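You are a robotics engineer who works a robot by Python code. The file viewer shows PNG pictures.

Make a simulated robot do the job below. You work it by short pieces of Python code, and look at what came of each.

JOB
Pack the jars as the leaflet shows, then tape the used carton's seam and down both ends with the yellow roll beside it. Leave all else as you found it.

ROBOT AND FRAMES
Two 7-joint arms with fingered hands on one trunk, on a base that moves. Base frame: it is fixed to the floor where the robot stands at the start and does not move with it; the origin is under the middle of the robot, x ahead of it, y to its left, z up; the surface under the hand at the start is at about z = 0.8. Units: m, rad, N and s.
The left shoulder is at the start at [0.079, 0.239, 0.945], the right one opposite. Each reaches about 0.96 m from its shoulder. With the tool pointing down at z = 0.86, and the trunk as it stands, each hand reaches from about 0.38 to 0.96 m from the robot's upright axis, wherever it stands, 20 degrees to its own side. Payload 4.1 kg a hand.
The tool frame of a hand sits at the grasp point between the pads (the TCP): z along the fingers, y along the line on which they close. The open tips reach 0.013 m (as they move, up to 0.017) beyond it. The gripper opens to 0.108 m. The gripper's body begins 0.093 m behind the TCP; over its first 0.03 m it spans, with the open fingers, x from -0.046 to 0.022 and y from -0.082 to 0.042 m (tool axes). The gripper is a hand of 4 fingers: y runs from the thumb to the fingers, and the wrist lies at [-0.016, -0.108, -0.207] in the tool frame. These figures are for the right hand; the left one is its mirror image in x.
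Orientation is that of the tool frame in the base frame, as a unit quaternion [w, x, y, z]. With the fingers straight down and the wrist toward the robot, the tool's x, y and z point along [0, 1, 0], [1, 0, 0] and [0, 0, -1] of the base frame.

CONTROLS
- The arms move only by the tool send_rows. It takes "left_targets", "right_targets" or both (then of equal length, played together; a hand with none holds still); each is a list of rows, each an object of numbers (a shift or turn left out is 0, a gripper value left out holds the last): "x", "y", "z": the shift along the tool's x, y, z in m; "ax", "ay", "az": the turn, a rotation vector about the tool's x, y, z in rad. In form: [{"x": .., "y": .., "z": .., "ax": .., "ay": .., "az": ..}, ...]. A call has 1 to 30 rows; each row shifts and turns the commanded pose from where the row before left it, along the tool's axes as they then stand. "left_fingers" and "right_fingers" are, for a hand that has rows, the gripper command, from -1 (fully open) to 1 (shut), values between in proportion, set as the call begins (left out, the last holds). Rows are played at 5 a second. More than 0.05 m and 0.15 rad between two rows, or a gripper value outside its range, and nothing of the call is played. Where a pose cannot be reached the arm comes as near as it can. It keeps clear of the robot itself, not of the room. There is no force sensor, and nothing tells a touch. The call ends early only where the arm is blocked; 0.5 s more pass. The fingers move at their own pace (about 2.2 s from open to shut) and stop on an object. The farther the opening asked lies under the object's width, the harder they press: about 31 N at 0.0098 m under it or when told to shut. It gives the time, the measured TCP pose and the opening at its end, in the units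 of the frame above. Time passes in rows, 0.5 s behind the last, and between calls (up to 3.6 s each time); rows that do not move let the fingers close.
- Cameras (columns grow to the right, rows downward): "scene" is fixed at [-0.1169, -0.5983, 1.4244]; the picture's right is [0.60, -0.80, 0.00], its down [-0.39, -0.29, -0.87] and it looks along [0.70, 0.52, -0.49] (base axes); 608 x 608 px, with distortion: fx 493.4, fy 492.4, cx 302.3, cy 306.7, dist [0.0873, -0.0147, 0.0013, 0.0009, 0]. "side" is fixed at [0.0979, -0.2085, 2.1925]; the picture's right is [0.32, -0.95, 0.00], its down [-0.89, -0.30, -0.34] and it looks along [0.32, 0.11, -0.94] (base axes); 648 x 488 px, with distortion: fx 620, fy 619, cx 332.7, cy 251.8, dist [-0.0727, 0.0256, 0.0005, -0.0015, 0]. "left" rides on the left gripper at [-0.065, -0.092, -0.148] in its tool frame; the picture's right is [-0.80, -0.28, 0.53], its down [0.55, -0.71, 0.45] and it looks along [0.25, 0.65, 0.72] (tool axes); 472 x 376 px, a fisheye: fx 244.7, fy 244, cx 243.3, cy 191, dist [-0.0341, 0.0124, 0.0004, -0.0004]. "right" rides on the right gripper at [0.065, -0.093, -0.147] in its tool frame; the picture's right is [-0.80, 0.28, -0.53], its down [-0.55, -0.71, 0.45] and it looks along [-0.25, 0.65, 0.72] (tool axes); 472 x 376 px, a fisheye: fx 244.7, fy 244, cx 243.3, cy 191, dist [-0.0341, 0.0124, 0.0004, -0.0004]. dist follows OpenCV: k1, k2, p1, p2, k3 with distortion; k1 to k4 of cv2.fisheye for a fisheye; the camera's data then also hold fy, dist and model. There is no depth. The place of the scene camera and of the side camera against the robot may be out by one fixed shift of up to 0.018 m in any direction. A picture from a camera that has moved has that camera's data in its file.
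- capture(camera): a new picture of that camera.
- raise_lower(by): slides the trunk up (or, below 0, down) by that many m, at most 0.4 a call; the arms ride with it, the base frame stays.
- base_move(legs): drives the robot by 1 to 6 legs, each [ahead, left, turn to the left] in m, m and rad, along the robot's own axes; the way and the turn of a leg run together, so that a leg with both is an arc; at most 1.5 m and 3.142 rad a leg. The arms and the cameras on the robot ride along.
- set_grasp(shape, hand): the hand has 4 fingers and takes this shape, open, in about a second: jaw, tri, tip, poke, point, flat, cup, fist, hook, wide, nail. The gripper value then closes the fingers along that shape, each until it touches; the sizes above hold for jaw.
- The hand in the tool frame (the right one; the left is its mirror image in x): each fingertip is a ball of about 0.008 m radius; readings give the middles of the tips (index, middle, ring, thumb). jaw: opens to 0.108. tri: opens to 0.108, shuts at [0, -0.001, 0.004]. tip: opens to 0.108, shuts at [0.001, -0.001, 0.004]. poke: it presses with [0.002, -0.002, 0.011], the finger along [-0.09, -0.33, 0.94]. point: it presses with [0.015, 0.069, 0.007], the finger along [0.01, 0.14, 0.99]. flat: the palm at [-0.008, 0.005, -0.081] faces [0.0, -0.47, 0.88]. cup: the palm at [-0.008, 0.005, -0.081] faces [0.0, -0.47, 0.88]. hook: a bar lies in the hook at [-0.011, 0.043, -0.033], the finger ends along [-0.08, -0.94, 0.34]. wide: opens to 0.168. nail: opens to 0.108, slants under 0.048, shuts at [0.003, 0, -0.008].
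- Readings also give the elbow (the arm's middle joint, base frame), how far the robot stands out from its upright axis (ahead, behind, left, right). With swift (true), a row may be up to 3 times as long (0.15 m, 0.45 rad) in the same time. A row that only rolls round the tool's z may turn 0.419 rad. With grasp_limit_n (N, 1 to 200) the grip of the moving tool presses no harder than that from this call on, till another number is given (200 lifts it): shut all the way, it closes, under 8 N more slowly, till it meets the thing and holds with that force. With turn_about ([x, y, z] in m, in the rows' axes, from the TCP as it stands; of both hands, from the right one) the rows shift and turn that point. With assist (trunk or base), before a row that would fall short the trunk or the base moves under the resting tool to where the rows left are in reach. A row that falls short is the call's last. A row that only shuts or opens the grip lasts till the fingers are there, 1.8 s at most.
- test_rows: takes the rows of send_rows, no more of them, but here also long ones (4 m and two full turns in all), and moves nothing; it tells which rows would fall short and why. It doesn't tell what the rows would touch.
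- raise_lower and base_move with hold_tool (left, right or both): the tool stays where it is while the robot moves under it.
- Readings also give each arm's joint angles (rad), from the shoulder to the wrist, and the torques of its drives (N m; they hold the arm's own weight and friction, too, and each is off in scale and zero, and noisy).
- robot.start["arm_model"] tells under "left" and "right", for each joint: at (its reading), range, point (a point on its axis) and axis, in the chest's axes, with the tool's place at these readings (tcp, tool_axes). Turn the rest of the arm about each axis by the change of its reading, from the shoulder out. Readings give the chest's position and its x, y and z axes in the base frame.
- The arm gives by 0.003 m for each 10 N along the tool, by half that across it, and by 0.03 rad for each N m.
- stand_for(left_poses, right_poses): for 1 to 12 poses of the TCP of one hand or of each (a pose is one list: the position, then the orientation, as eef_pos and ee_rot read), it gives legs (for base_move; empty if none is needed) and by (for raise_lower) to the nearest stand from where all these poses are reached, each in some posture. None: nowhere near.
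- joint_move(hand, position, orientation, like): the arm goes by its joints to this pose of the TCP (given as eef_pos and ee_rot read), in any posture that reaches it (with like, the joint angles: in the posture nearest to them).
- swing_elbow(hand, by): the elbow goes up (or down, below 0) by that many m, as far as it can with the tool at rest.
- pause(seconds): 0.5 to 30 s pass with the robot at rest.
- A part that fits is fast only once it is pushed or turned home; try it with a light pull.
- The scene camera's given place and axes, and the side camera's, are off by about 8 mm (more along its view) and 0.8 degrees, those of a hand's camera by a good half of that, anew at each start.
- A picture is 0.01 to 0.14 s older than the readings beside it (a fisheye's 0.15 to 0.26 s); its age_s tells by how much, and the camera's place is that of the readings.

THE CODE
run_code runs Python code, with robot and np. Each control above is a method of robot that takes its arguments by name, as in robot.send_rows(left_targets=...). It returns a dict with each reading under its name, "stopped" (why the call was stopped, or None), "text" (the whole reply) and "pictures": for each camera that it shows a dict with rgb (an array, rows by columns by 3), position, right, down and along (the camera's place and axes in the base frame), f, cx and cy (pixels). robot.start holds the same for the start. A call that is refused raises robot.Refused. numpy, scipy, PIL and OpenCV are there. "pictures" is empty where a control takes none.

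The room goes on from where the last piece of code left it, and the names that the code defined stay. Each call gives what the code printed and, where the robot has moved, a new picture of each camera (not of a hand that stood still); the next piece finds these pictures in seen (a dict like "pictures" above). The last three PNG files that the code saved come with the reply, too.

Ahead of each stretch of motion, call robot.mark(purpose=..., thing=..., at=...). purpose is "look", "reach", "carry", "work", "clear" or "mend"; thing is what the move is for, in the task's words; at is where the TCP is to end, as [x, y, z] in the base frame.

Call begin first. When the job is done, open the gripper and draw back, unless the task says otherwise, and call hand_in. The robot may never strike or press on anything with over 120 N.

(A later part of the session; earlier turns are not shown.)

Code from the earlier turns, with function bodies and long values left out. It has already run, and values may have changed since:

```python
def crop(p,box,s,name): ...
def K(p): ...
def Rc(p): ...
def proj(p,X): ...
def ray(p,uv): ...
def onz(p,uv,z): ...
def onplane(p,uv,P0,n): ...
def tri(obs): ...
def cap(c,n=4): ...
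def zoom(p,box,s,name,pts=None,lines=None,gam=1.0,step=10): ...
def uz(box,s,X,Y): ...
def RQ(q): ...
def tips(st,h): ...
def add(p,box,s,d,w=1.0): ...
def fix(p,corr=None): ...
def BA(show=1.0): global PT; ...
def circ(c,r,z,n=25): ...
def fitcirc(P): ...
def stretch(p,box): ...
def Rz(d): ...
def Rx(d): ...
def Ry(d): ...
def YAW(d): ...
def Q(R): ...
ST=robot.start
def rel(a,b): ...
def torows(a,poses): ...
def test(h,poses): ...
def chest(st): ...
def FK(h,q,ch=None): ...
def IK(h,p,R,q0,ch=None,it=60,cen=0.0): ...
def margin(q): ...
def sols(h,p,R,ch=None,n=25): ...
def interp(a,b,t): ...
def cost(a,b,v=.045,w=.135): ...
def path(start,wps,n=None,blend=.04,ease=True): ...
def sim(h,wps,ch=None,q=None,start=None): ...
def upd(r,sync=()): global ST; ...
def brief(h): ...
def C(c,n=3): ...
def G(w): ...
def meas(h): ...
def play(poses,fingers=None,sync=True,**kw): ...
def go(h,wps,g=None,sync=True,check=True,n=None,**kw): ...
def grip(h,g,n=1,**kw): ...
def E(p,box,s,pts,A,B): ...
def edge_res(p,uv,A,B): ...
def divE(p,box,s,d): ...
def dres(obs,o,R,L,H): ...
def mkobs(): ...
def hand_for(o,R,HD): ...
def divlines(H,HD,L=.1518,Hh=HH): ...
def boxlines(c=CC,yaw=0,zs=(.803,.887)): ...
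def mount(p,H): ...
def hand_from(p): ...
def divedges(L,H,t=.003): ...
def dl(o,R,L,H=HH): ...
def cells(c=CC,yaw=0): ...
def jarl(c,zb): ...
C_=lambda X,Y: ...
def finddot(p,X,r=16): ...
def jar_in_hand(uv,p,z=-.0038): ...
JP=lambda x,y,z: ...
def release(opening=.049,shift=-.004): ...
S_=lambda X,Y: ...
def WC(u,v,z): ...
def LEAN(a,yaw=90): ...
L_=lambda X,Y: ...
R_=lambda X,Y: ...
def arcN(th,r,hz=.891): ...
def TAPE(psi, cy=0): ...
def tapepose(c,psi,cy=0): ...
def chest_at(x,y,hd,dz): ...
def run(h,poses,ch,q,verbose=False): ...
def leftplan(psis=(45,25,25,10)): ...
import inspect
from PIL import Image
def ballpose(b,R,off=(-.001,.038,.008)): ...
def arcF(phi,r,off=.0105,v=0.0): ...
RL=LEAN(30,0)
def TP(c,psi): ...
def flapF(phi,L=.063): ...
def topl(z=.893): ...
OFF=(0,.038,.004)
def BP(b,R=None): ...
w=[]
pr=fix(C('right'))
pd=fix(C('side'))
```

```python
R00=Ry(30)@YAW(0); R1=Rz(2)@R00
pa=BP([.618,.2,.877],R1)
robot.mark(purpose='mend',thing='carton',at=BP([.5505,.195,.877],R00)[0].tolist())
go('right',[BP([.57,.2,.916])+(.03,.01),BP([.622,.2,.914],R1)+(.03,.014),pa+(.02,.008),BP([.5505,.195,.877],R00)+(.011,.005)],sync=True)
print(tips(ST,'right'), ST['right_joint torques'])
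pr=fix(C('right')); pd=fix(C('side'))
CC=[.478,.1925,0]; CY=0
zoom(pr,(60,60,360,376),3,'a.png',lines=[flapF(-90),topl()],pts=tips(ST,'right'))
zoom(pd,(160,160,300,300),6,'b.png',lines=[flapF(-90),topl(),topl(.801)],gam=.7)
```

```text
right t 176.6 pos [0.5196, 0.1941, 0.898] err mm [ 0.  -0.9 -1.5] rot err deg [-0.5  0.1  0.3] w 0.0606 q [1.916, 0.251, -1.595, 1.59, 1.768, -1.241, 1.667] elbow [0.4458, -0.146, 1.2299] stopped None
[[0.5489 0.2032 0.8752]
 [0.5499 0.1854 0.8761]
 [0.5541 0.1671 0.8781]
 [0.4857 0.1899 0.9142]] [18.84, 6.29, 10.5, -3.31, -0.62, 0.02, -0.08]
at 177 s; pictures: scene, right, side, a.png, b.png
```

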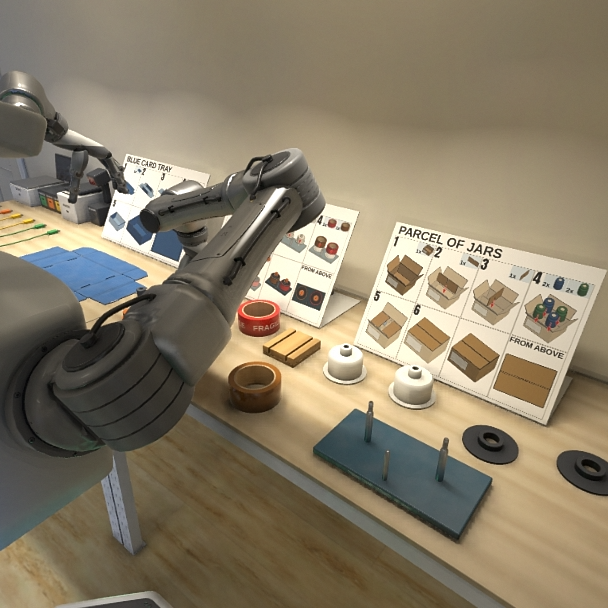

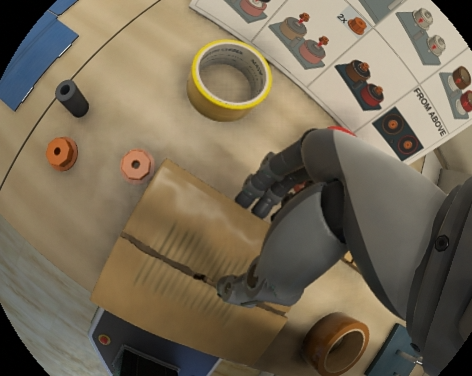

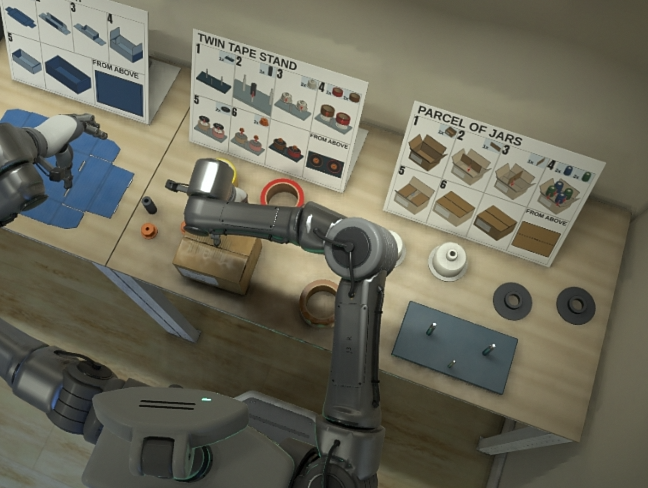

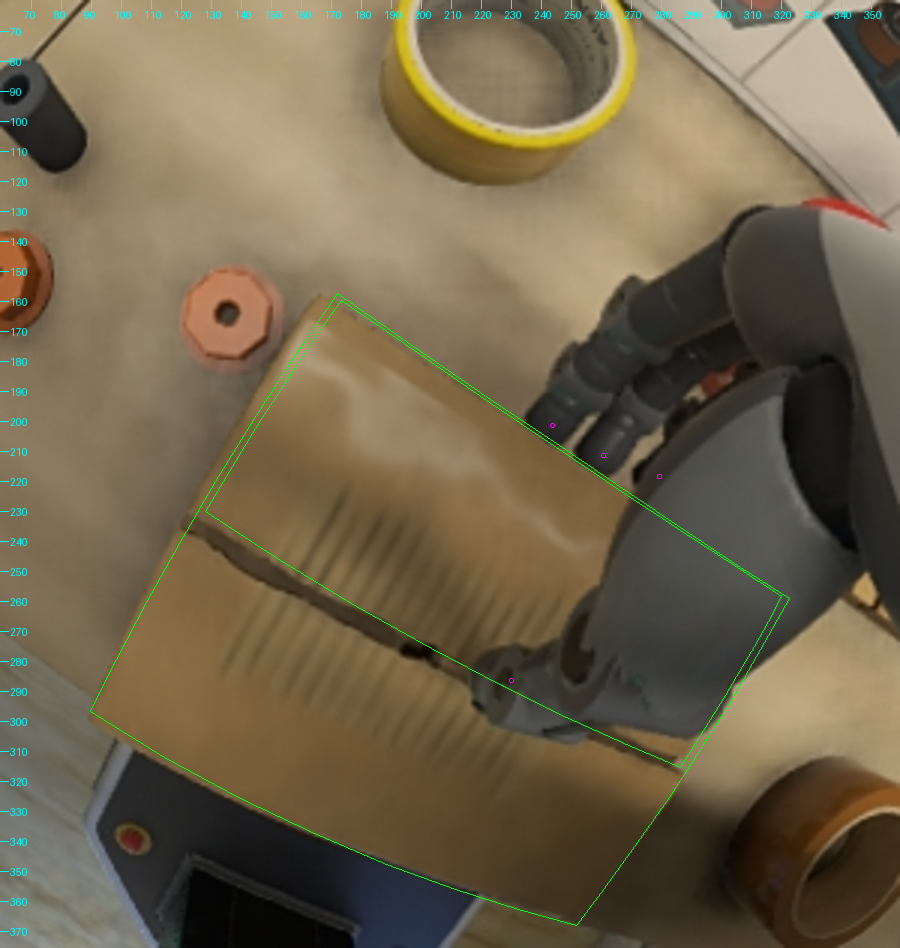

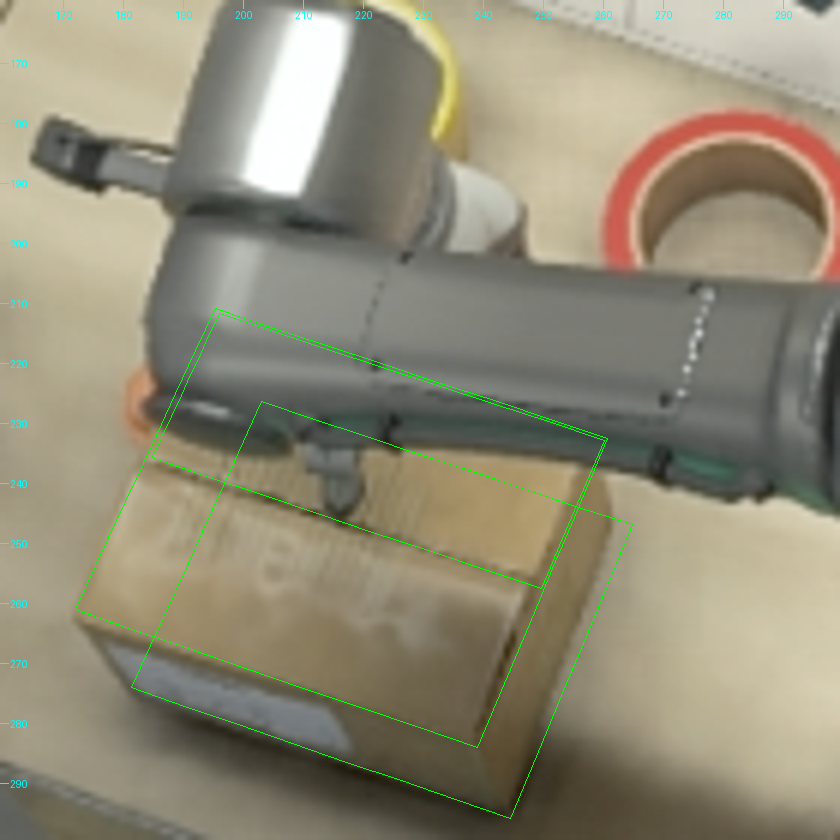

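```python
pr=fix(C('right',5))
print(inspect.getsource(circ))
zoom(pr,(175,25,285,135),8,'a.png')
zoom(pr,(175,25,285,135),8,'b.png',lines=[circ([.664,.279,.849],.046),circ([.664,.279,.849],.038),circ([.664,.279,.801],.046)])
```

```text
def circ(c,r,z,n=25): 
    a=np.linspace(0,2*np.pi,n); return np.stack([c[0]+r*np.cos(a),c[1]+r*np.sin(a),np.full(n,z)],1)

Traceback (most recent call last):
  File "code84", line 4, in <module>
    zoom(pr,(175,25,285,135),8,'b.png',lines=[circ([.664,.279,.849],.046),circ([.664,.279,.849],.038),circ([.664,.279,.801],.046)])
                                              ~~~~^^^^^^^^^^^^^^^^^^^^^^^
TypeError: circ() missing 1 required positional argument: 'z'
at 177 s; pictures: a.png
```

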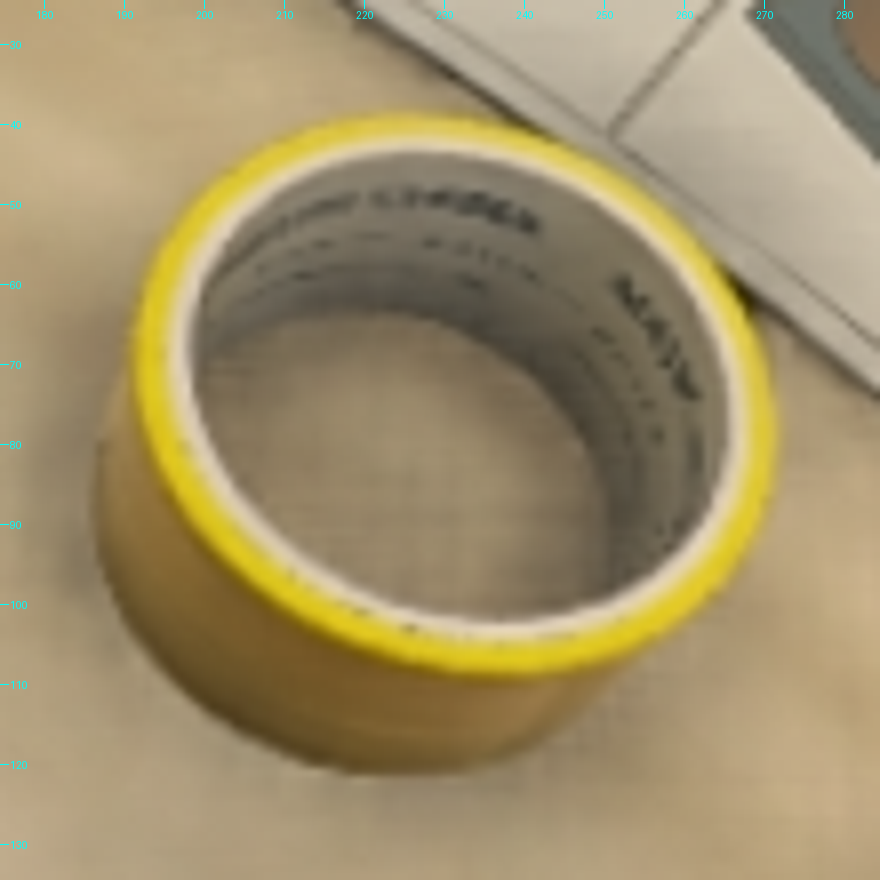

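```python
zoom(pr,(175,25,285,135),8,'b.png',lines=[circ([.664,.279],.046,.849),circ([.664,.279],.038,.849),circ([.664,.279],.046,.801)])
RC=np.array([-.007,.039,.004])
def RP(c,R): return (np.array(c,float)-R@RC,R)
RPICK=YAW(80)
pa=RP([.664,.279,.885],RPICK)
print(pa[0])
robot.mark(purpose='reach',thing='yellow roll',at=RP([.664,.279,.825],RPICK)[0].tolist())
go('right',[BP([.585,.197,.89],R00)+(.03,.02),([.61,.215,.94],Rz(35)@Ry(18)@YAW(0),.04,.04),pa+(.03,)],g=G(.045))
print(tips(ST,'right'))
pr=fix(C('right')); pd=fix(C('side'))
zoom(pr,(140,100,340,300),4.5,'a.png',lines=[circ([.664,.279],.046,.849),circ([.664,.279],.038,.849),circ([.664,.279],.046,.801)],pts=np.vstack([tips(ST,'right'),tips(ST,'right')-[0,0,.036]]))
zoom(pd,(160,160,300,300),6,'c.png',lines=[flapF(-90),topl(),topl(.801)],gam=.7)
```

```text
[0.6503 0.2418 0.889 ]
right t 179.6 pos [0.6496, 0.2417, 0.8903] err mm [-0.7 -0.1  1.3] rot err deg [ 0.1 -0.   0.1] w 0.0454 q [1.646, 0.23, -1.372, 1.248, 1.705, -0.838, -0.091] elbow [0.4694, -0.1683, 1.1258] stopped None
[[0.6466 0.2739 0.8856]
 [0.665  0.2699 0.8866]
 [0.682  0.2674 0.8907]
 [0.6473 0.211  0.8873]]
at 180 s; pictures: scene, right, side, b.png, a.png, c.png
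```

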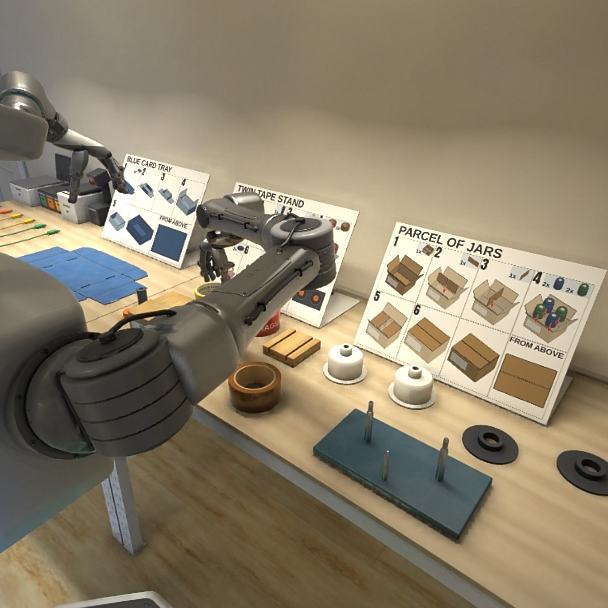

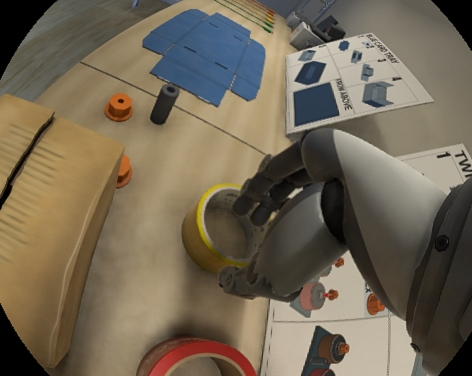

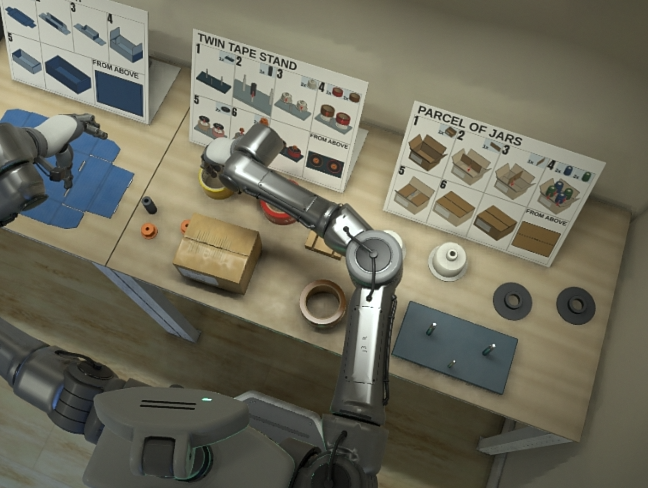

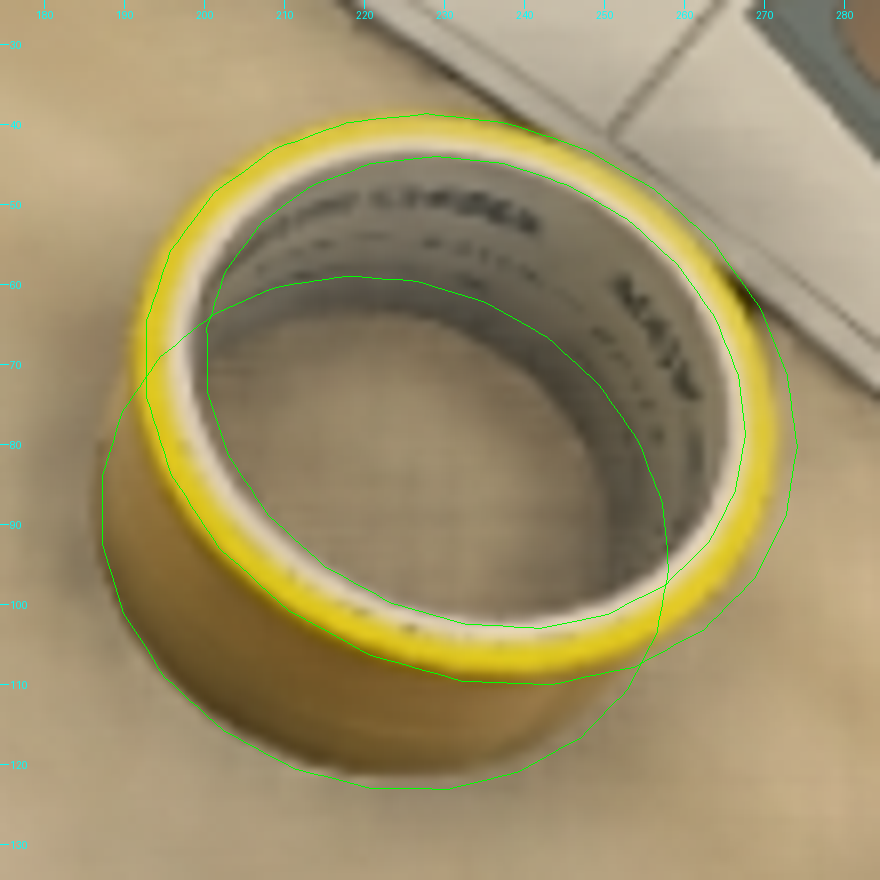

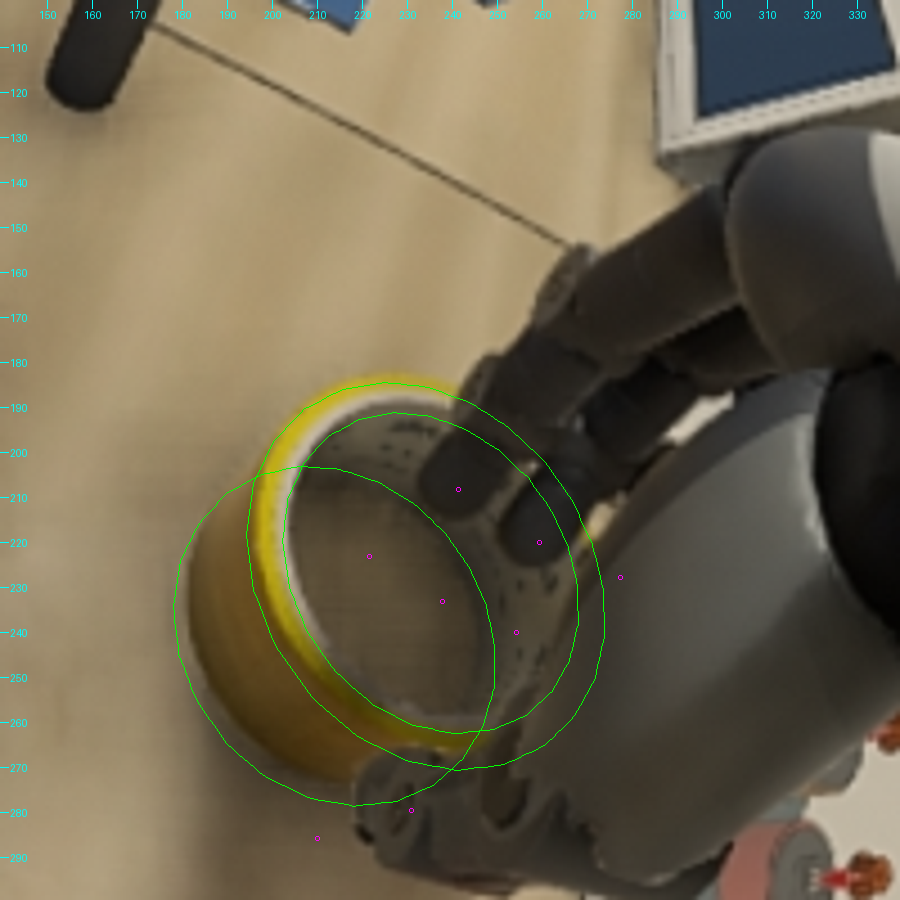

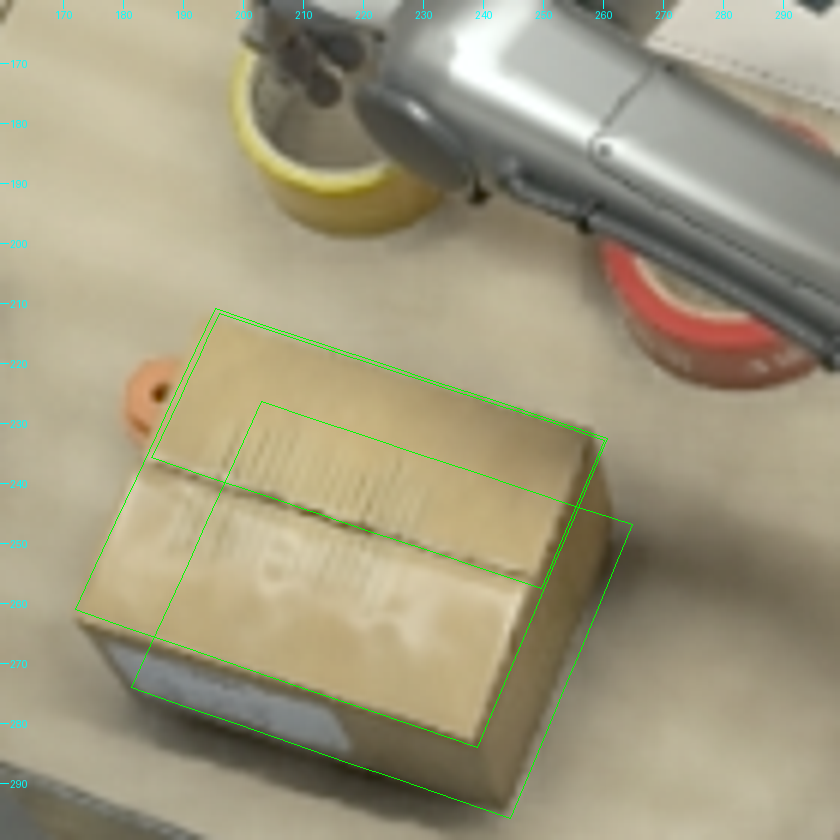

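```python
pd_c=fix(C('side',6)); pr_c=pr; ps_c=fix(C('scene',4))
ROLL=np.array([.665,.281,.825])
go('right',[RP(ROLL,RPICK)+(.018,)])
grip('right',1,grasp_limit_n=40)
print(tips(ST,'right'),ST['right_grip_width'])
pr=fix(C('right')); pd=fix(C('side'))
zoom(pr,(140,100,340,300),4.5,'a.png',lines=[circ(ROLL,.045,.849),circ(ROLL,.038,.849),circ(ROLL,.045,.801)],pts=tips(ST,'right'))
zoom(pd_c,(165,200,275,305),8,'c.png',gam=.8)
```

```text
right t 181.1 pos [0.6517, 0.2438, 0.826] err mm [ 0.4 -0.  -3. ] rot err deg [ 0.   0.2 -0.1] w 0.0454 q [1.555, 0.18, -1.407, 1.201, 1.639, -0.782, -0.112] elbow [0.468, -0.1572, 1.0841] stopped None
right t 183.2 pos [0.6522, 0.2443, 0.8264] err mm [ 0.9  0.5 -2.6] rot err deg [ 0.   0.2 -0.1] w 0.0095 q [1.557, 0.178, -1.405, 1.197, 1.641, -0.784, -0.115] elbow [0.4681, -0.1612, 1.0872] stopped None
[[0.0091, 0.0105, 0.0039], [-0.0104, 0.006, 0.0048], [-0.0267, 0.0109, 0.0001], [0.0002, -0.018, 0.0028]]
[[0.6451 0.2562 0.8225]
 [0.6635 0.2484 0.8216]
 [0.6804 0.2503 0.8262]
 [0.6488 0.2266 0.8236]] 0.0095
at 183 s; pictures: scene, right, side, a.png, c.png
```

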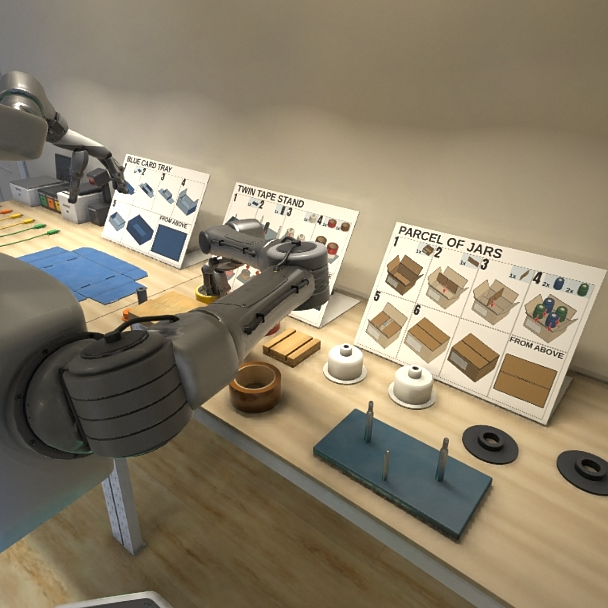

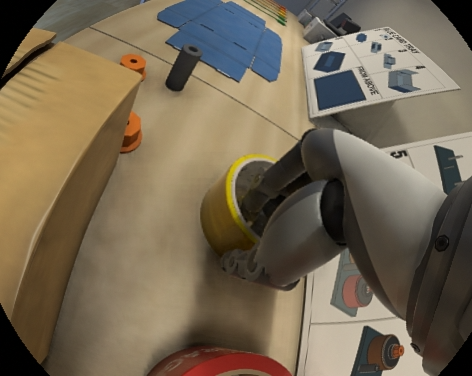

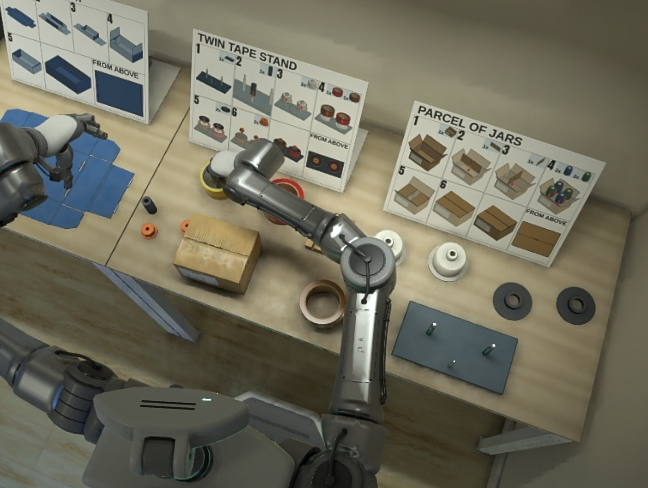

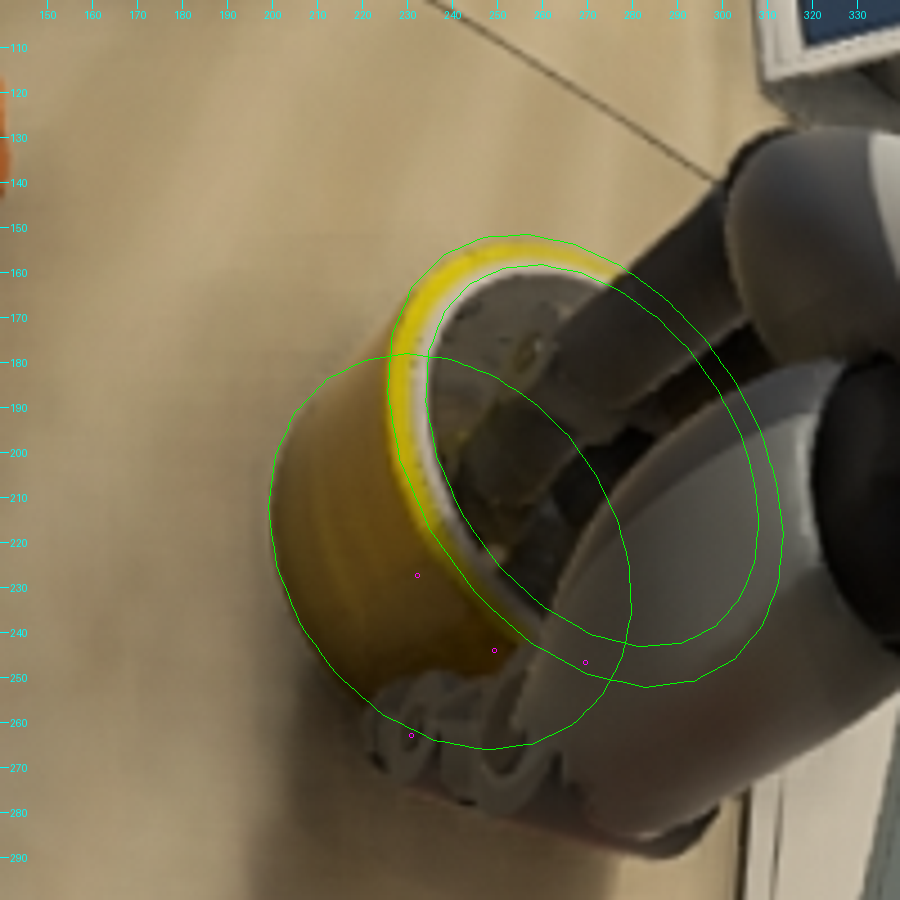

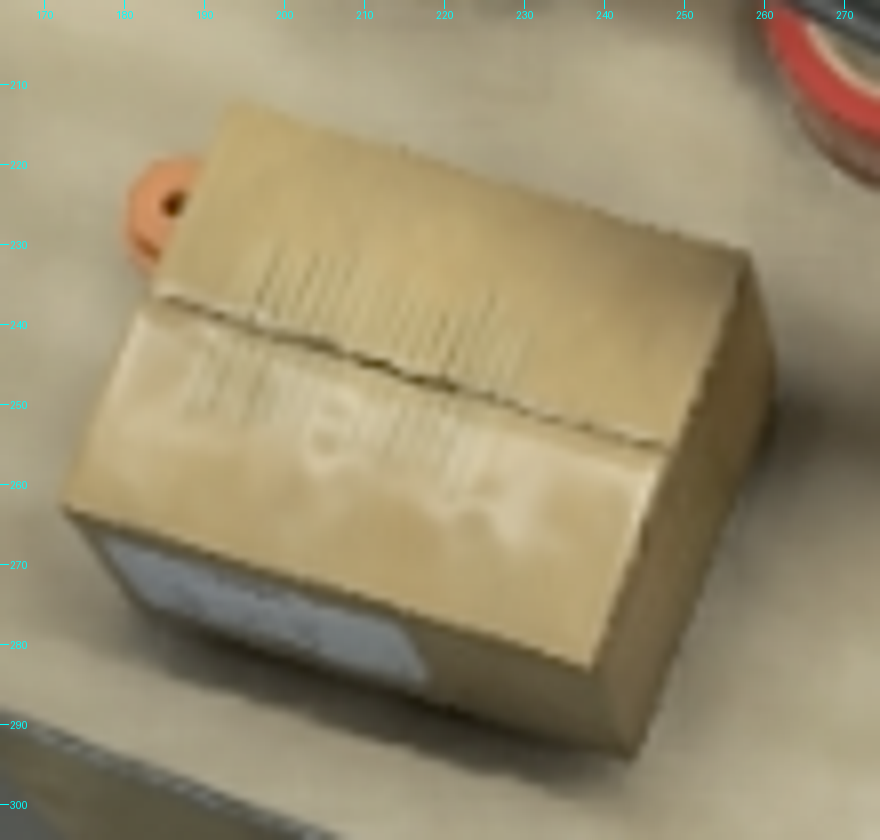

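```python
px=dict(NL=(172.2,263),FL=(194.3,211.5),FR=(258,231),NR=(238.5,283),SL=(183.5,236.2),SR=(248,255.2))
W={k:np.array(onz(pd_c,v,.893)).ravel() for k,v in px.items()}
for k,v in W.items(): print(k,v.round(4))
print('NRb',np.array(onz(pd_c,(243.5,294.3),.801)).round(4))
cc=np.mean([W[k] for k in('NL','FL','FR','NR')],0); print(cc)
d=(W['NL']-W['NR'])+(W['FL']-W['FR']); e=(W['FL']-W['NL'])+(W['FR']-W['NR'])
print(np.degrees(np.arctan2(-d[0],d[1])),np.degrees(np.arctan2(e[1],e[0])),np.linalg.norm(d)/2,np.linalg.norm(e)/2)
CC=[cc[0],cc[1],0]; CY=1.5
zoom(pr_c,(0,80,160,376),3.3,'a.png',lines=[flapF(-90),topl(),topl(.801)])
zoom(pr,(0,0,160,376),2.6,'b.png',lines=[flapF(-90),topl(),topl(.801)])
pl=fix(C('left')); Image.fromarray(pl['rgb']).resize((944,752),Image.BICUBIC).save('c.png')
```

```text
NL [0.4096 0.2708 0.893 ]
FL [0.5405 0.2748 0.893 ]
FR [0.5438 0.1193 0.893 ]
NR [0.4155 0.1141 0.893 ]
SL [0.4766 0.2732 0.893 ]
SR [0.4825 0.1188 0.893 ]
NRb [0.4163 0.1159 0.801 ]
[0.4774 0.1948 0.893 ]
1.6889422066891575 2.029284851226136 0.15613568449997492 0.1296898216073668
at 183 s; pictures: a.png, b.png, c.png
```

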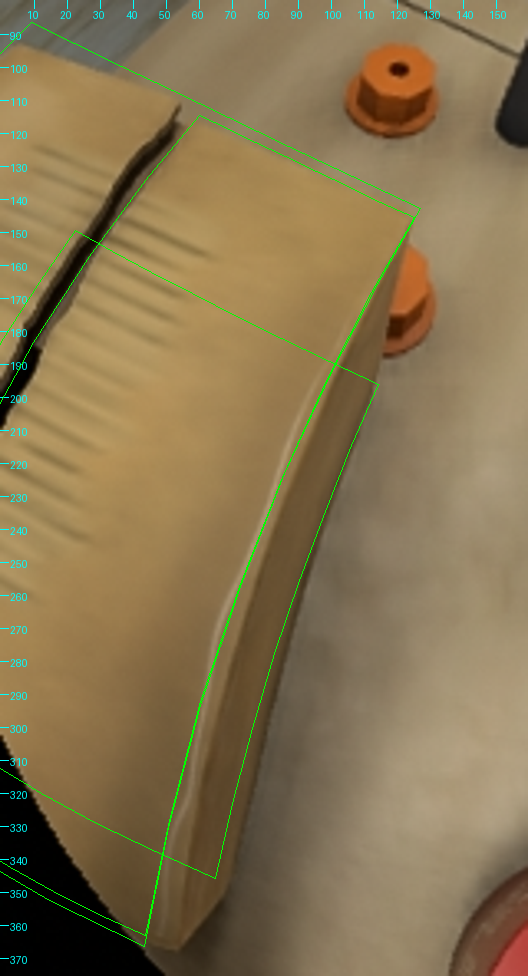

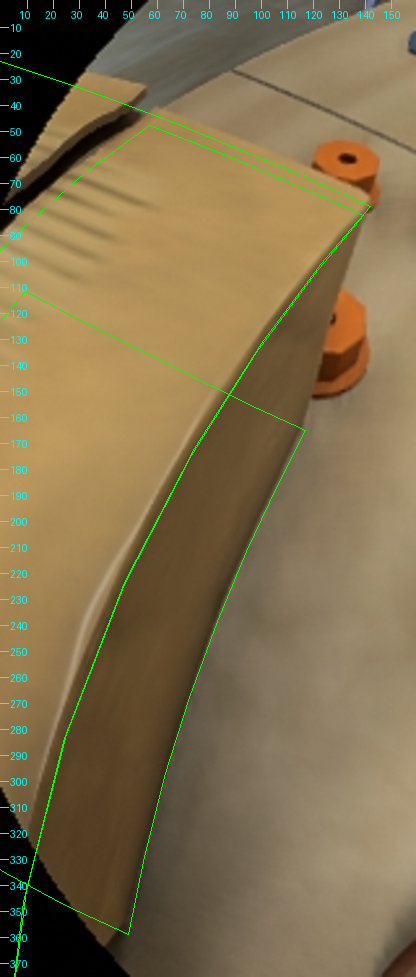

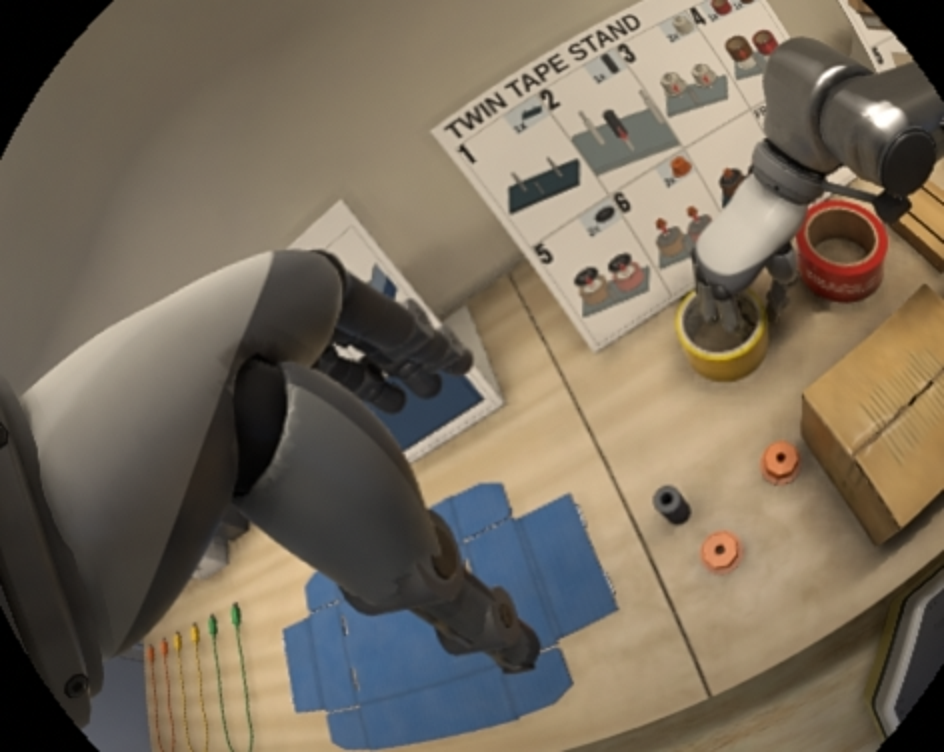

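```python
CC=[.4774,.1948,0]; CY=1.8
RC=np.array([-.0075,.0365,.0014]); RR=.045; HL=.0795; ZT=.8945
def TR(v,z,psi,u=0): return RP(WC(u,v,z),TAPE(psi,CY))
def segd(a,b,c,d,n=12):
    A=np.linspace(a,b,n);B=np.linspace(c,d,n); return np.linalg.norm(A[:,None]-B[None],axis=2).min()
def skel(h,q,ch):
    P,R,pts,_=FK(h,q,ch); s=1 if h=='right' else -1
    wr=P+R@[-.016*s,-.108,-.207]
    return [(pts[1],pts[3]),(pts[3],pts[5]),(pts[5],wr),(wr,P+R@[-.01*s,-.02,-.09]),(wr,P+R@[.065*s,-.093,-.147])]
tp=[TR(-HL-RR-.015,.96,-55),TR(-HL-RR,.853,-50),TR(-HL-RR,.8945,-48),TR(-HL,.9395,-42),TR(HL,.9395,-28),TR(HL+RR,.8945,-18),TR(HL+RR,.853,-12)]
def HOLD(v=0.0,z=.9025,lean=20,yaw=-90,u=.052):
    R=Rz(CY)@Ry(lean)@YAW(yaw); return (WC(u,v,z)-R@np.array([-.003,0,.004]),R)
qr0=np.array(ST['right_joint angles']); ql0=np.array(ST['left_joint angles'])
for stand in [(-.14,.04,0,0),(-.17,.04,0,0),(-.17,.08,0,0),(-.14,.04,0,.08),(-.14,.08,0,.1),(-.11,.04,0,.12),(-.15,.08,-8,.05)]:
    ch=chest_at(*stand)
    qr=run('right',[([.62,.15,.98],Ry(-45)@YAW(90))],None,qr0)[-1][2]
    o=run('right',tp,ch,qr)
    for hp in [(0.0,20,-90),(0.0,15,-105)]:
        ol=run('left',[HOLD(hp[0],1.0,hp[1],hp[2]),HOLD(hp[0],.9025,hp[1],hp[2])],ch,ql0); ql=ol[-1][2]
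        dm=[min(segd(*a,*b) for a in skel('right',x[2],ch) for b in skel('left',ql,ch)) for x in o]
        print(stand,hp,'R marg',np.round([x[0] for x in o[1:]],2),'err %.3f'%max(x[1] for x in o[1:]),'L',ql.round(2),'%.2f %.3f'%ol[-1][:2],ol[-1][3].round(2),'gap',np.round(dm,2))
```

```text
(-0.14, 0.04, 0, 0) (0.0, 20, -90) R marg [0.29 0.29 0.28 0.38 0.42 0.35] err 0.000 L [ 1.17  0.67 -0.64  1.21  1.86 -1.71 -0.65] 0.23 0.000 [0.3  0.42 1.03] gap [0.28 0.28 0.27 0.23 0.15 0.12 0.12]
(-0.14, 0.04, 0, 0) (0.0, 15, -105) R marg [0.29 0.29 0.28 0.38 0.42 0.35] err 0.000 L [ 1.19  0.64 -0.63  1.15  1.9  -1.8  -0.92] 0.14 0.000 [0.31 0.41 1.04] gap [0.27 0.28 0.26 0.23 0.15 0.11 0.11]
(-0.17, 0.04, 0, 0) (0.0, 20, -90) R marg [0.37 0.38 0.36 0.46 0.43 0.35] err 0.000 L [ 1.25  0.6  -0.65  0.99  1.82 -1.75 -0.76] 0.19 0.000 [0.29 0.39 1.05] gap [0.28 0.28 0.27 0.23 0.14 0.11 0.11]
(-0.17, 0.04, 0, 0) (0.0, 15, -105) R marg [0.37 0.38 0.36 0.46 0.43 0.35] err 0.000 L [ 1.28  0.55 -0.64  0.9   1.84 -1.85 -1.05] 0.10 0.000 [0.29 0.37 1.06] gap [0.27 0.28 0.26 0.23 0.13 0.09 0.1 ]
(-0.17, 0.08, 0, 0) (0.0, 20, -90) R marg [0.34 0.34 0.31 0.38 0.53 0.46] err 0.000 L [ 1.26  0.54 -0.66  1.    1.81 -1.71 -0.72] 0.23 0.000 [0.29 0.41 1.05] gap [0.28 0.28 0.27 0.23 0.15 0.12 0.12]
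(-0.17, 0.08, 0, 0) (0.0, 15, -105) R marg [0.34 0.34 0.31 0.38 0.53 0.46] err 0.000 L [ 1.3   0.5  -0.65  0.91  1.83 -1.81 -1.01] 0.14 0.000 [0.3  0.39 1.05] gap [0.27 0.28 0.26 0.23 0.14 0.11 0.11]
(-0.14, 0.04, 0, 0.08) (0.0, 20, -90) R marg [0.43 0.43 0.39 0.47 0.35 0.28] err 0.000 L [ 1.08  0.62 -0.67  1.17  1.79 -1.65 -0.75] 0.30 0.000 [0.29 0.42 1.07] gap [0.28 0.28 0.27 0.23 0.16 0.13 0.14]
(-0.14, 0.04, 0, 0.08) (0.0, 15, -105) R marg [0.43 0.43 0.39 0.47 0.35 0.28] err 0.000 L [ 1.11  0.59 -0.67  1.1   1.82 -1.73 -1.03] 0.21 0.000 [0.3  0.4  1.08] gap [0.27 0.28 0.26 0.23 0.15 0.12 0.14]
(-0.14, 0.08, 0, 0.1) (0.0, 20, -90) R marg [0.44 0.44 0.37 0.43 0.44 0.37] err 0.000 L [ 1.08  0.55 -0.7   1.15  1.75 -1.6  -0.73] 0.35 0.000 [0.3  0.43 1.08] gap [0.28 0.28 0.27 0.23 0.16 0.16 0.16]
(-0.14, 0.08, 0, 0.1) (0.0, 15, -105) R marg [0.44 0.44 0.37 0.43 0.44 0.37] err 0.000 L [ 1.11  0.52 -0.7   1.08  1.79 -1.68 -1.02] 0.27 0.000 [0.3  0.42 1.09] gap [0.27 0.28 0.26 0.23 0.17 0.15 0.16]
(-0.11, 0.04, 0, 0.12) (0.0, 20, -90) R marg [0.43 0.45 0.39 0.47 0.31 0.24] err 0.000 L [ 0.97  0.65 -0.68  1.31  1.77 -1.58 -0.72] 0.36 0.000 [0.3  0.44 1.08] gap [0.28 0.28 0.27 0.23 0.16 0.15 0.16]
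(-0.11, 0.04, 0, 0.12) (0.0, 15, -105) R marg [0.43 0.45 0.39 0.47 0.31 0.24] err 0.000 L [ 1.    0.62 -0.68  1.25  1.81 -1.67 -1.  ] 0.27 0.000 [0.31 0.43 1.08] gap [0.27 0.28 0.26 0.23 0.17 0.15 0.16]
(-0.15, 0.08, -8, 0.05) (0.0, 20, -90) R marg [0.47 0.47 0.42 0.49 0.33 0.25] err 0.000 L [ 1.    0.77 -0.59  1.33  1.82 -1.62 -0.61] 0.32 0.000 [0.31 0.45 1.05] gap [0.28 0.28 0.27 0.23 0.16 0.15 0.15]
(-0.15, 0.08, -8, 0.05) (0.0, 15, -105) R marg [0.47 0.47 0.42 0.49 0.33 0.25] err 0.000 L [ 1.03  0.74 -0.59  1.27  1.86 -1.71 -0.89] 0.23 0.000 [0.32 0.44 1.05] gap [0.27 0.28 0.26 0.23 0.17 0.14 0.14]
at 183 s; pictures: none, as the robot has not moved
```

```python
tcp0=np.array(ST['right_eef_pos']); PICKPOSE=meas('right')
robot.mark(purpose='carry',thing='yellow roll',at=TR(-HL-RR-.015,.853,-50)[0].tolist())
r=upd(robot.raise_lower(by=.11),sync=('left','right')); brief('right'); print(r['stopped'])
r=upd(robot.base_move(legs=[[-.13,.08,0]]),sync=('left','right')); brief('right'); brief('left'); print(r['text'][-700:])
pr=fix(C('right')); pd=fix(C('side')); pl=fix(C('left'))
def rolllines(h='right'):
    p,R=meas(h); a=np.linspace(0,2*np.pi,33); out=[]
    for r_,dz in [(RR,-.024),(.038,-.024),(RR,.024)]:
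        out.append([p+R@(RC+np.array([r_*np.cos(t),r_*np.sin(t),dz])) for t in a])
    return out
zoom(pr,(40,60,340,376),3,'a.png',lines=rolllines()+[topl(),topl(.801)])
zoom(pd,(130,150,300,310),5,'b.png',lines=rolllines()+[topl()],gam=.8)
```

```text
right t 185.0 pos [0.6516, 0.2432, 0.9362] err mm [0. 0. 0.] rot err deg [0. 0. 0.] w 0.0035 q [1.567, 0.182, -1.424, 1.201, 1.66, -0.77, -0.113] elbow [0.4686, -0.1585, 1.2008] stopped None
None
right t 187.0 pos [0.5209, 0.3173, 0.9365] err mm [0. 0. 0.] rot err deg [0. 0. 0.] w 0.0039 q [1.569, 0.182, -1.424, 1.201, 1.66, -0.77, -0.113] elbow [0.3344, -0.0846, 1.2005] stopped None
left t 187.0 pos [0.3743, 0.525, 1.212] err mm [0. 0. 0.] rot err deg [0. 0. 0.] w 0.1074 q [0.435, 1.553, 0.243, 2.204, 1.52, -1.625, 0.744] elbow [0.0261, 0.6917, 1.2248] stopped None
6917, 1.2248]
right_eef_pos: [0.5209, 0.3173, 0.9365]
right_ee_rot: [-0.001, 0.091, 0.996, 0.001]
right_grip_width: 0.0039
right_shape: jaw
right_fingertips: [[0.0077, 0.0083, 0.0041], [-0.0095, 0.005, 0.003], [-0.0267, 0.0109, 0.0001], [-0.0008, -0.0129, 0.0011]]
right_joint angles: [1.569, 0.182, -1.424, 1.201, 1.66, -0.77, -0.113]
right_joint torques: [22.0, 4.66, 10.97, -0.61, -0.73, 1.12, 0.1]
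right_elbow: [0.3344, -0.0846, 1.2005]
trunk travel left (down, up): [-0.706, 0.234]
robot x, y, heading: [-0.132, 0.0741, -0.006]
stands out: [0.705, 0.289, 0.692, 0.308]
chest position: [-0.1277, 0.0802, 1.1986]
chest axes: [[1.0, -0.0047, -0.0043], [0.0047, 1.0, -0.0025], [0.0043, 0.0025, 1.0]]
at 187 s; pictures: scene, right, left, side, a.png, b.png
```

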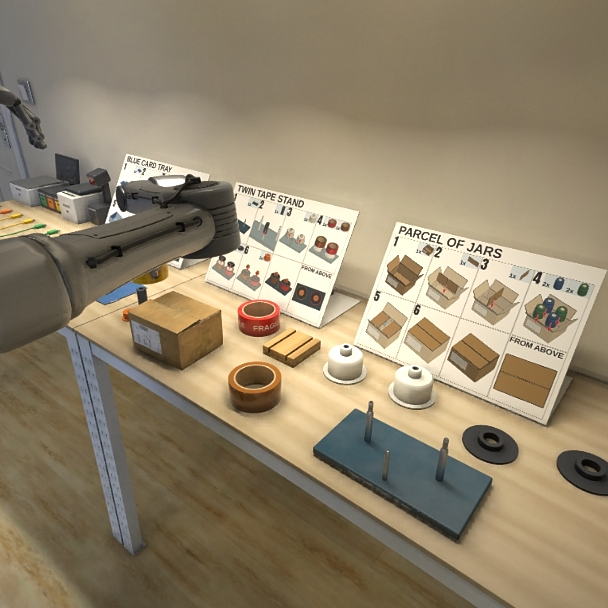

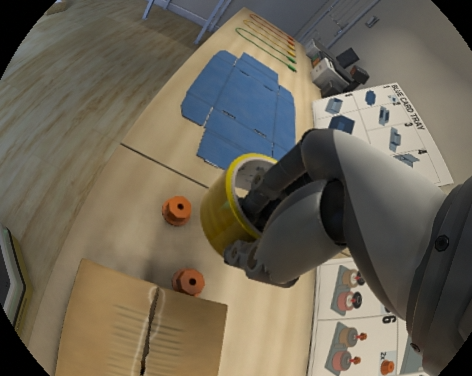

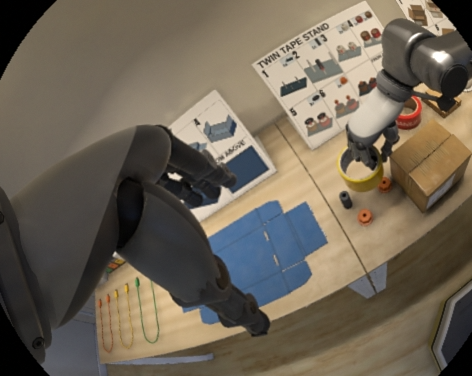

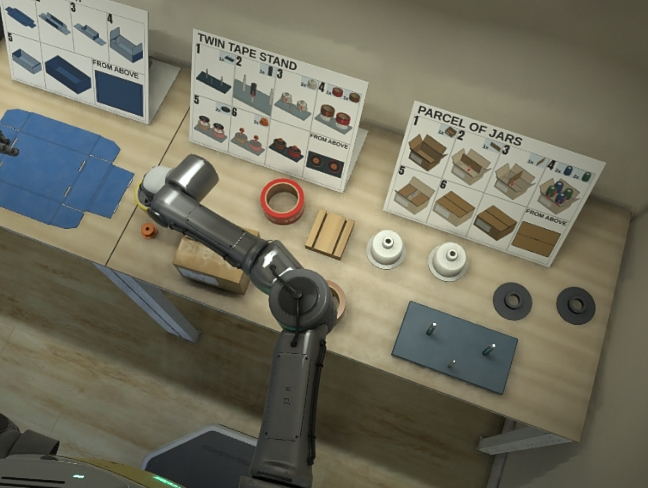

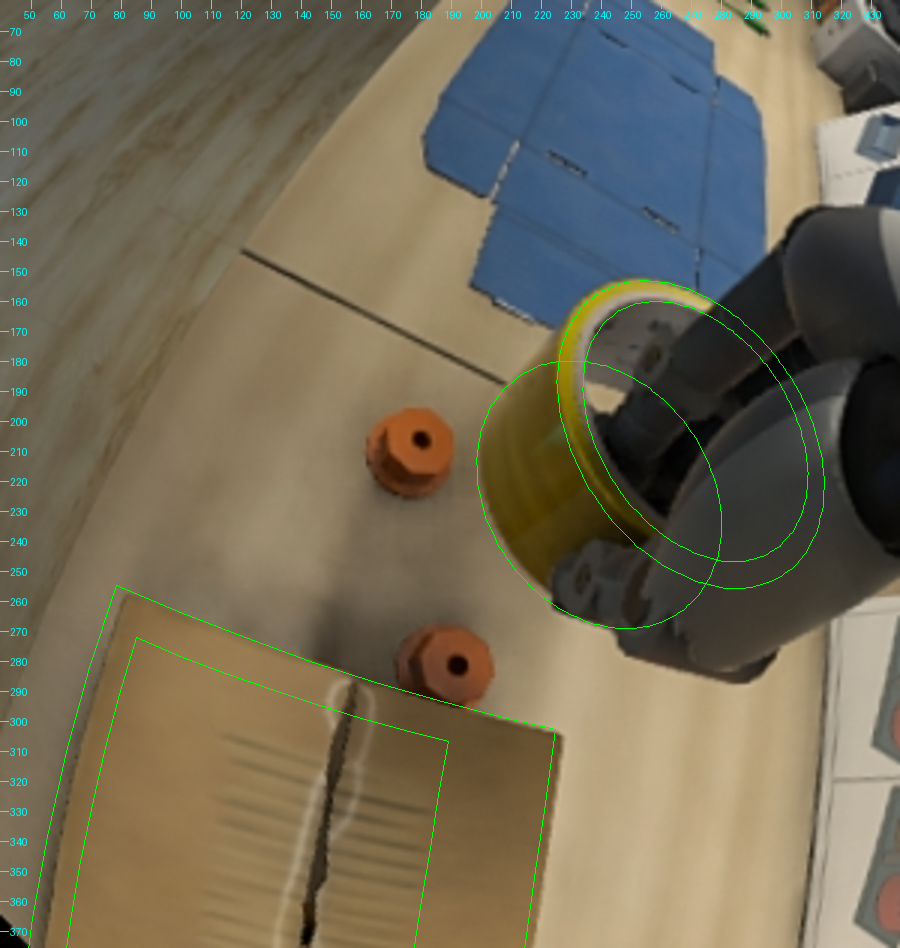

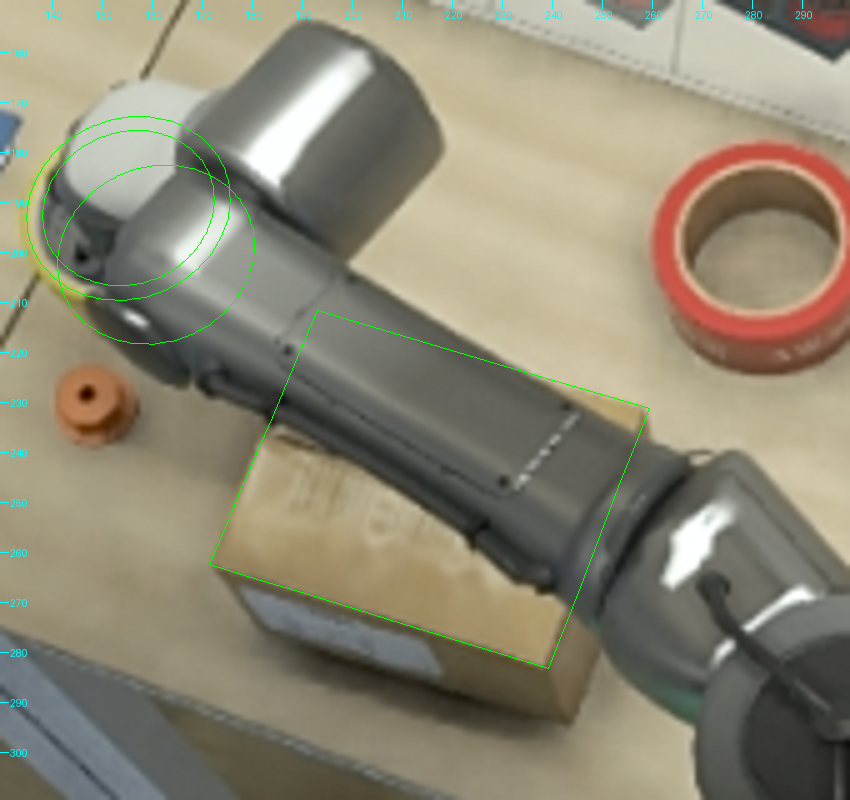

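```python
ps_0=fix(C('scene',5))
upd(robot.set_grasp(shape='tip',hand='left'),sync=('left',))
sR=meas('right'); sL=meas('left')
end=TR(-HL-RR-.014,.857,-50); mid=TR(-HL-RR-.016,.965,-55)
Rm=interp(sR,mid,.3)[1]
pR=path(sR,[RP([.52,.29,.985],Rm)+(.04,.05),mid+(.04,.045),end+(.025,)])
hp=HOLD(0,.922)
pL=path(sL,[(np.array([.53,.30,1.04]),interp(sL,hp,.8)[1],.04,.06),hp+(.03,)])
print(len(pR),len(pL))
n=max(len(pR),len(pL)+4)
pL=[sL]*(n-len(pL))+pL; pR=pR+[pR[-1]]*(n-len(pR))
t=robot.test_rows(right_targets=torows(sR,pR),left_targets=torows(sL,pL)); print(t['text'])
qr=np.array(ST['right_joint angles']); ql=np.array(ST['left_joint angles'])
for a,b in zip(pR,pL):
    qr,e1=IK('right',*a,qr); ql,e2=IK('left',*b,ql)
    print(a[0].round(3),b[0].round(3),'%.2f'%min(segd(*x,*y) for x in skel('right',qr,None) for y in skel('left',ql,None)),'%.2f %.2f'%(margin(qr),margin(ql)))
```

```text
18 16
every row is in reach
left fingertips at the last pose, as now bent (base frame): [[0.533, 0.135, 0.923], [0.559, 0.2, 0.969], [0.578, 0.205, 0.972], [0.537, 0.257, 0.921]]
right fingertips at the last pose, as now bent (base frame): [[0.484, 0.024, 0.864], [0.484, 0.032, 0.88], [0.479, 0.048, 0.89], [0.482, 0.013, 0.884]]
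[0.521 0.311 0.943] [0.373 0.525 1.213] 0.38 0.60 0.32
[0.518 0.295 0.955] [0.373 0.525 1.213] 0.38 0.67 0.32
[0.516 0.278 0.968] [0.373 0.525 1.213] 0.38 0.73 0.32
[0.513 0.26  0.977] [0.373 0.525 1.213] 0.37 0.78 0.32
[0.51  0.24  0.983] [0.381 0.514 1.205] 0.37 0.79 0.33
[0.507 0.217 0.986] [0.397 0.491 1.187] 0.36 0.70 0.35
[0.504 0.193 0.986] [0.413 0.468 1.169] 0.36 0.61 0.39
[0.501 0.168 0.985] [0.429 0.445 1.151] 0.36 0.53 0.43
[0.498 0.144 0.984] [0.445 0.422 1.134] 0.35 0.46 0.47
[0.494 0.119 0.983] [0.461 0.399 1.116] 0.36 0.41 0.46
[0.491 0.094 0.982] [0.477 0.376 1.098] 0.36 0.36 0.44
[0.488 0.07  0.981] [0.493 0.353 1.081] 0.37 0.34 0.42
[0.485 0.045 0.978] [0.509 0.33  1.062] 0.38 0.33 0.39
[0.482 0.025 0.959] [0.521 0.305 1.041] 0.38 0.37 0.36
[0.481 0.022 0.934] [0.528 0.283 1.02 ] 0.37 0.42 0.35
[0.481 0.022 0.91 ] [0.531 0.263 0.999] 0.36 0.46 0.34
[0.481 0.023 0.887] [0.532 0.244 0.978] 0.35 0.50 0.34
[0.481 0.024 0.875] [0.533 0.225 0.956] 0.33 0.49 0.34
[0.481 0.024 0.875] [0.533 0.206 0.935] 0.31 0.49 0.34
[0.481 0.024 0.875] [0.534 0.197 0.925] 0.30 0.49 0.34
at 188 s; pictures: scene, left, side
```

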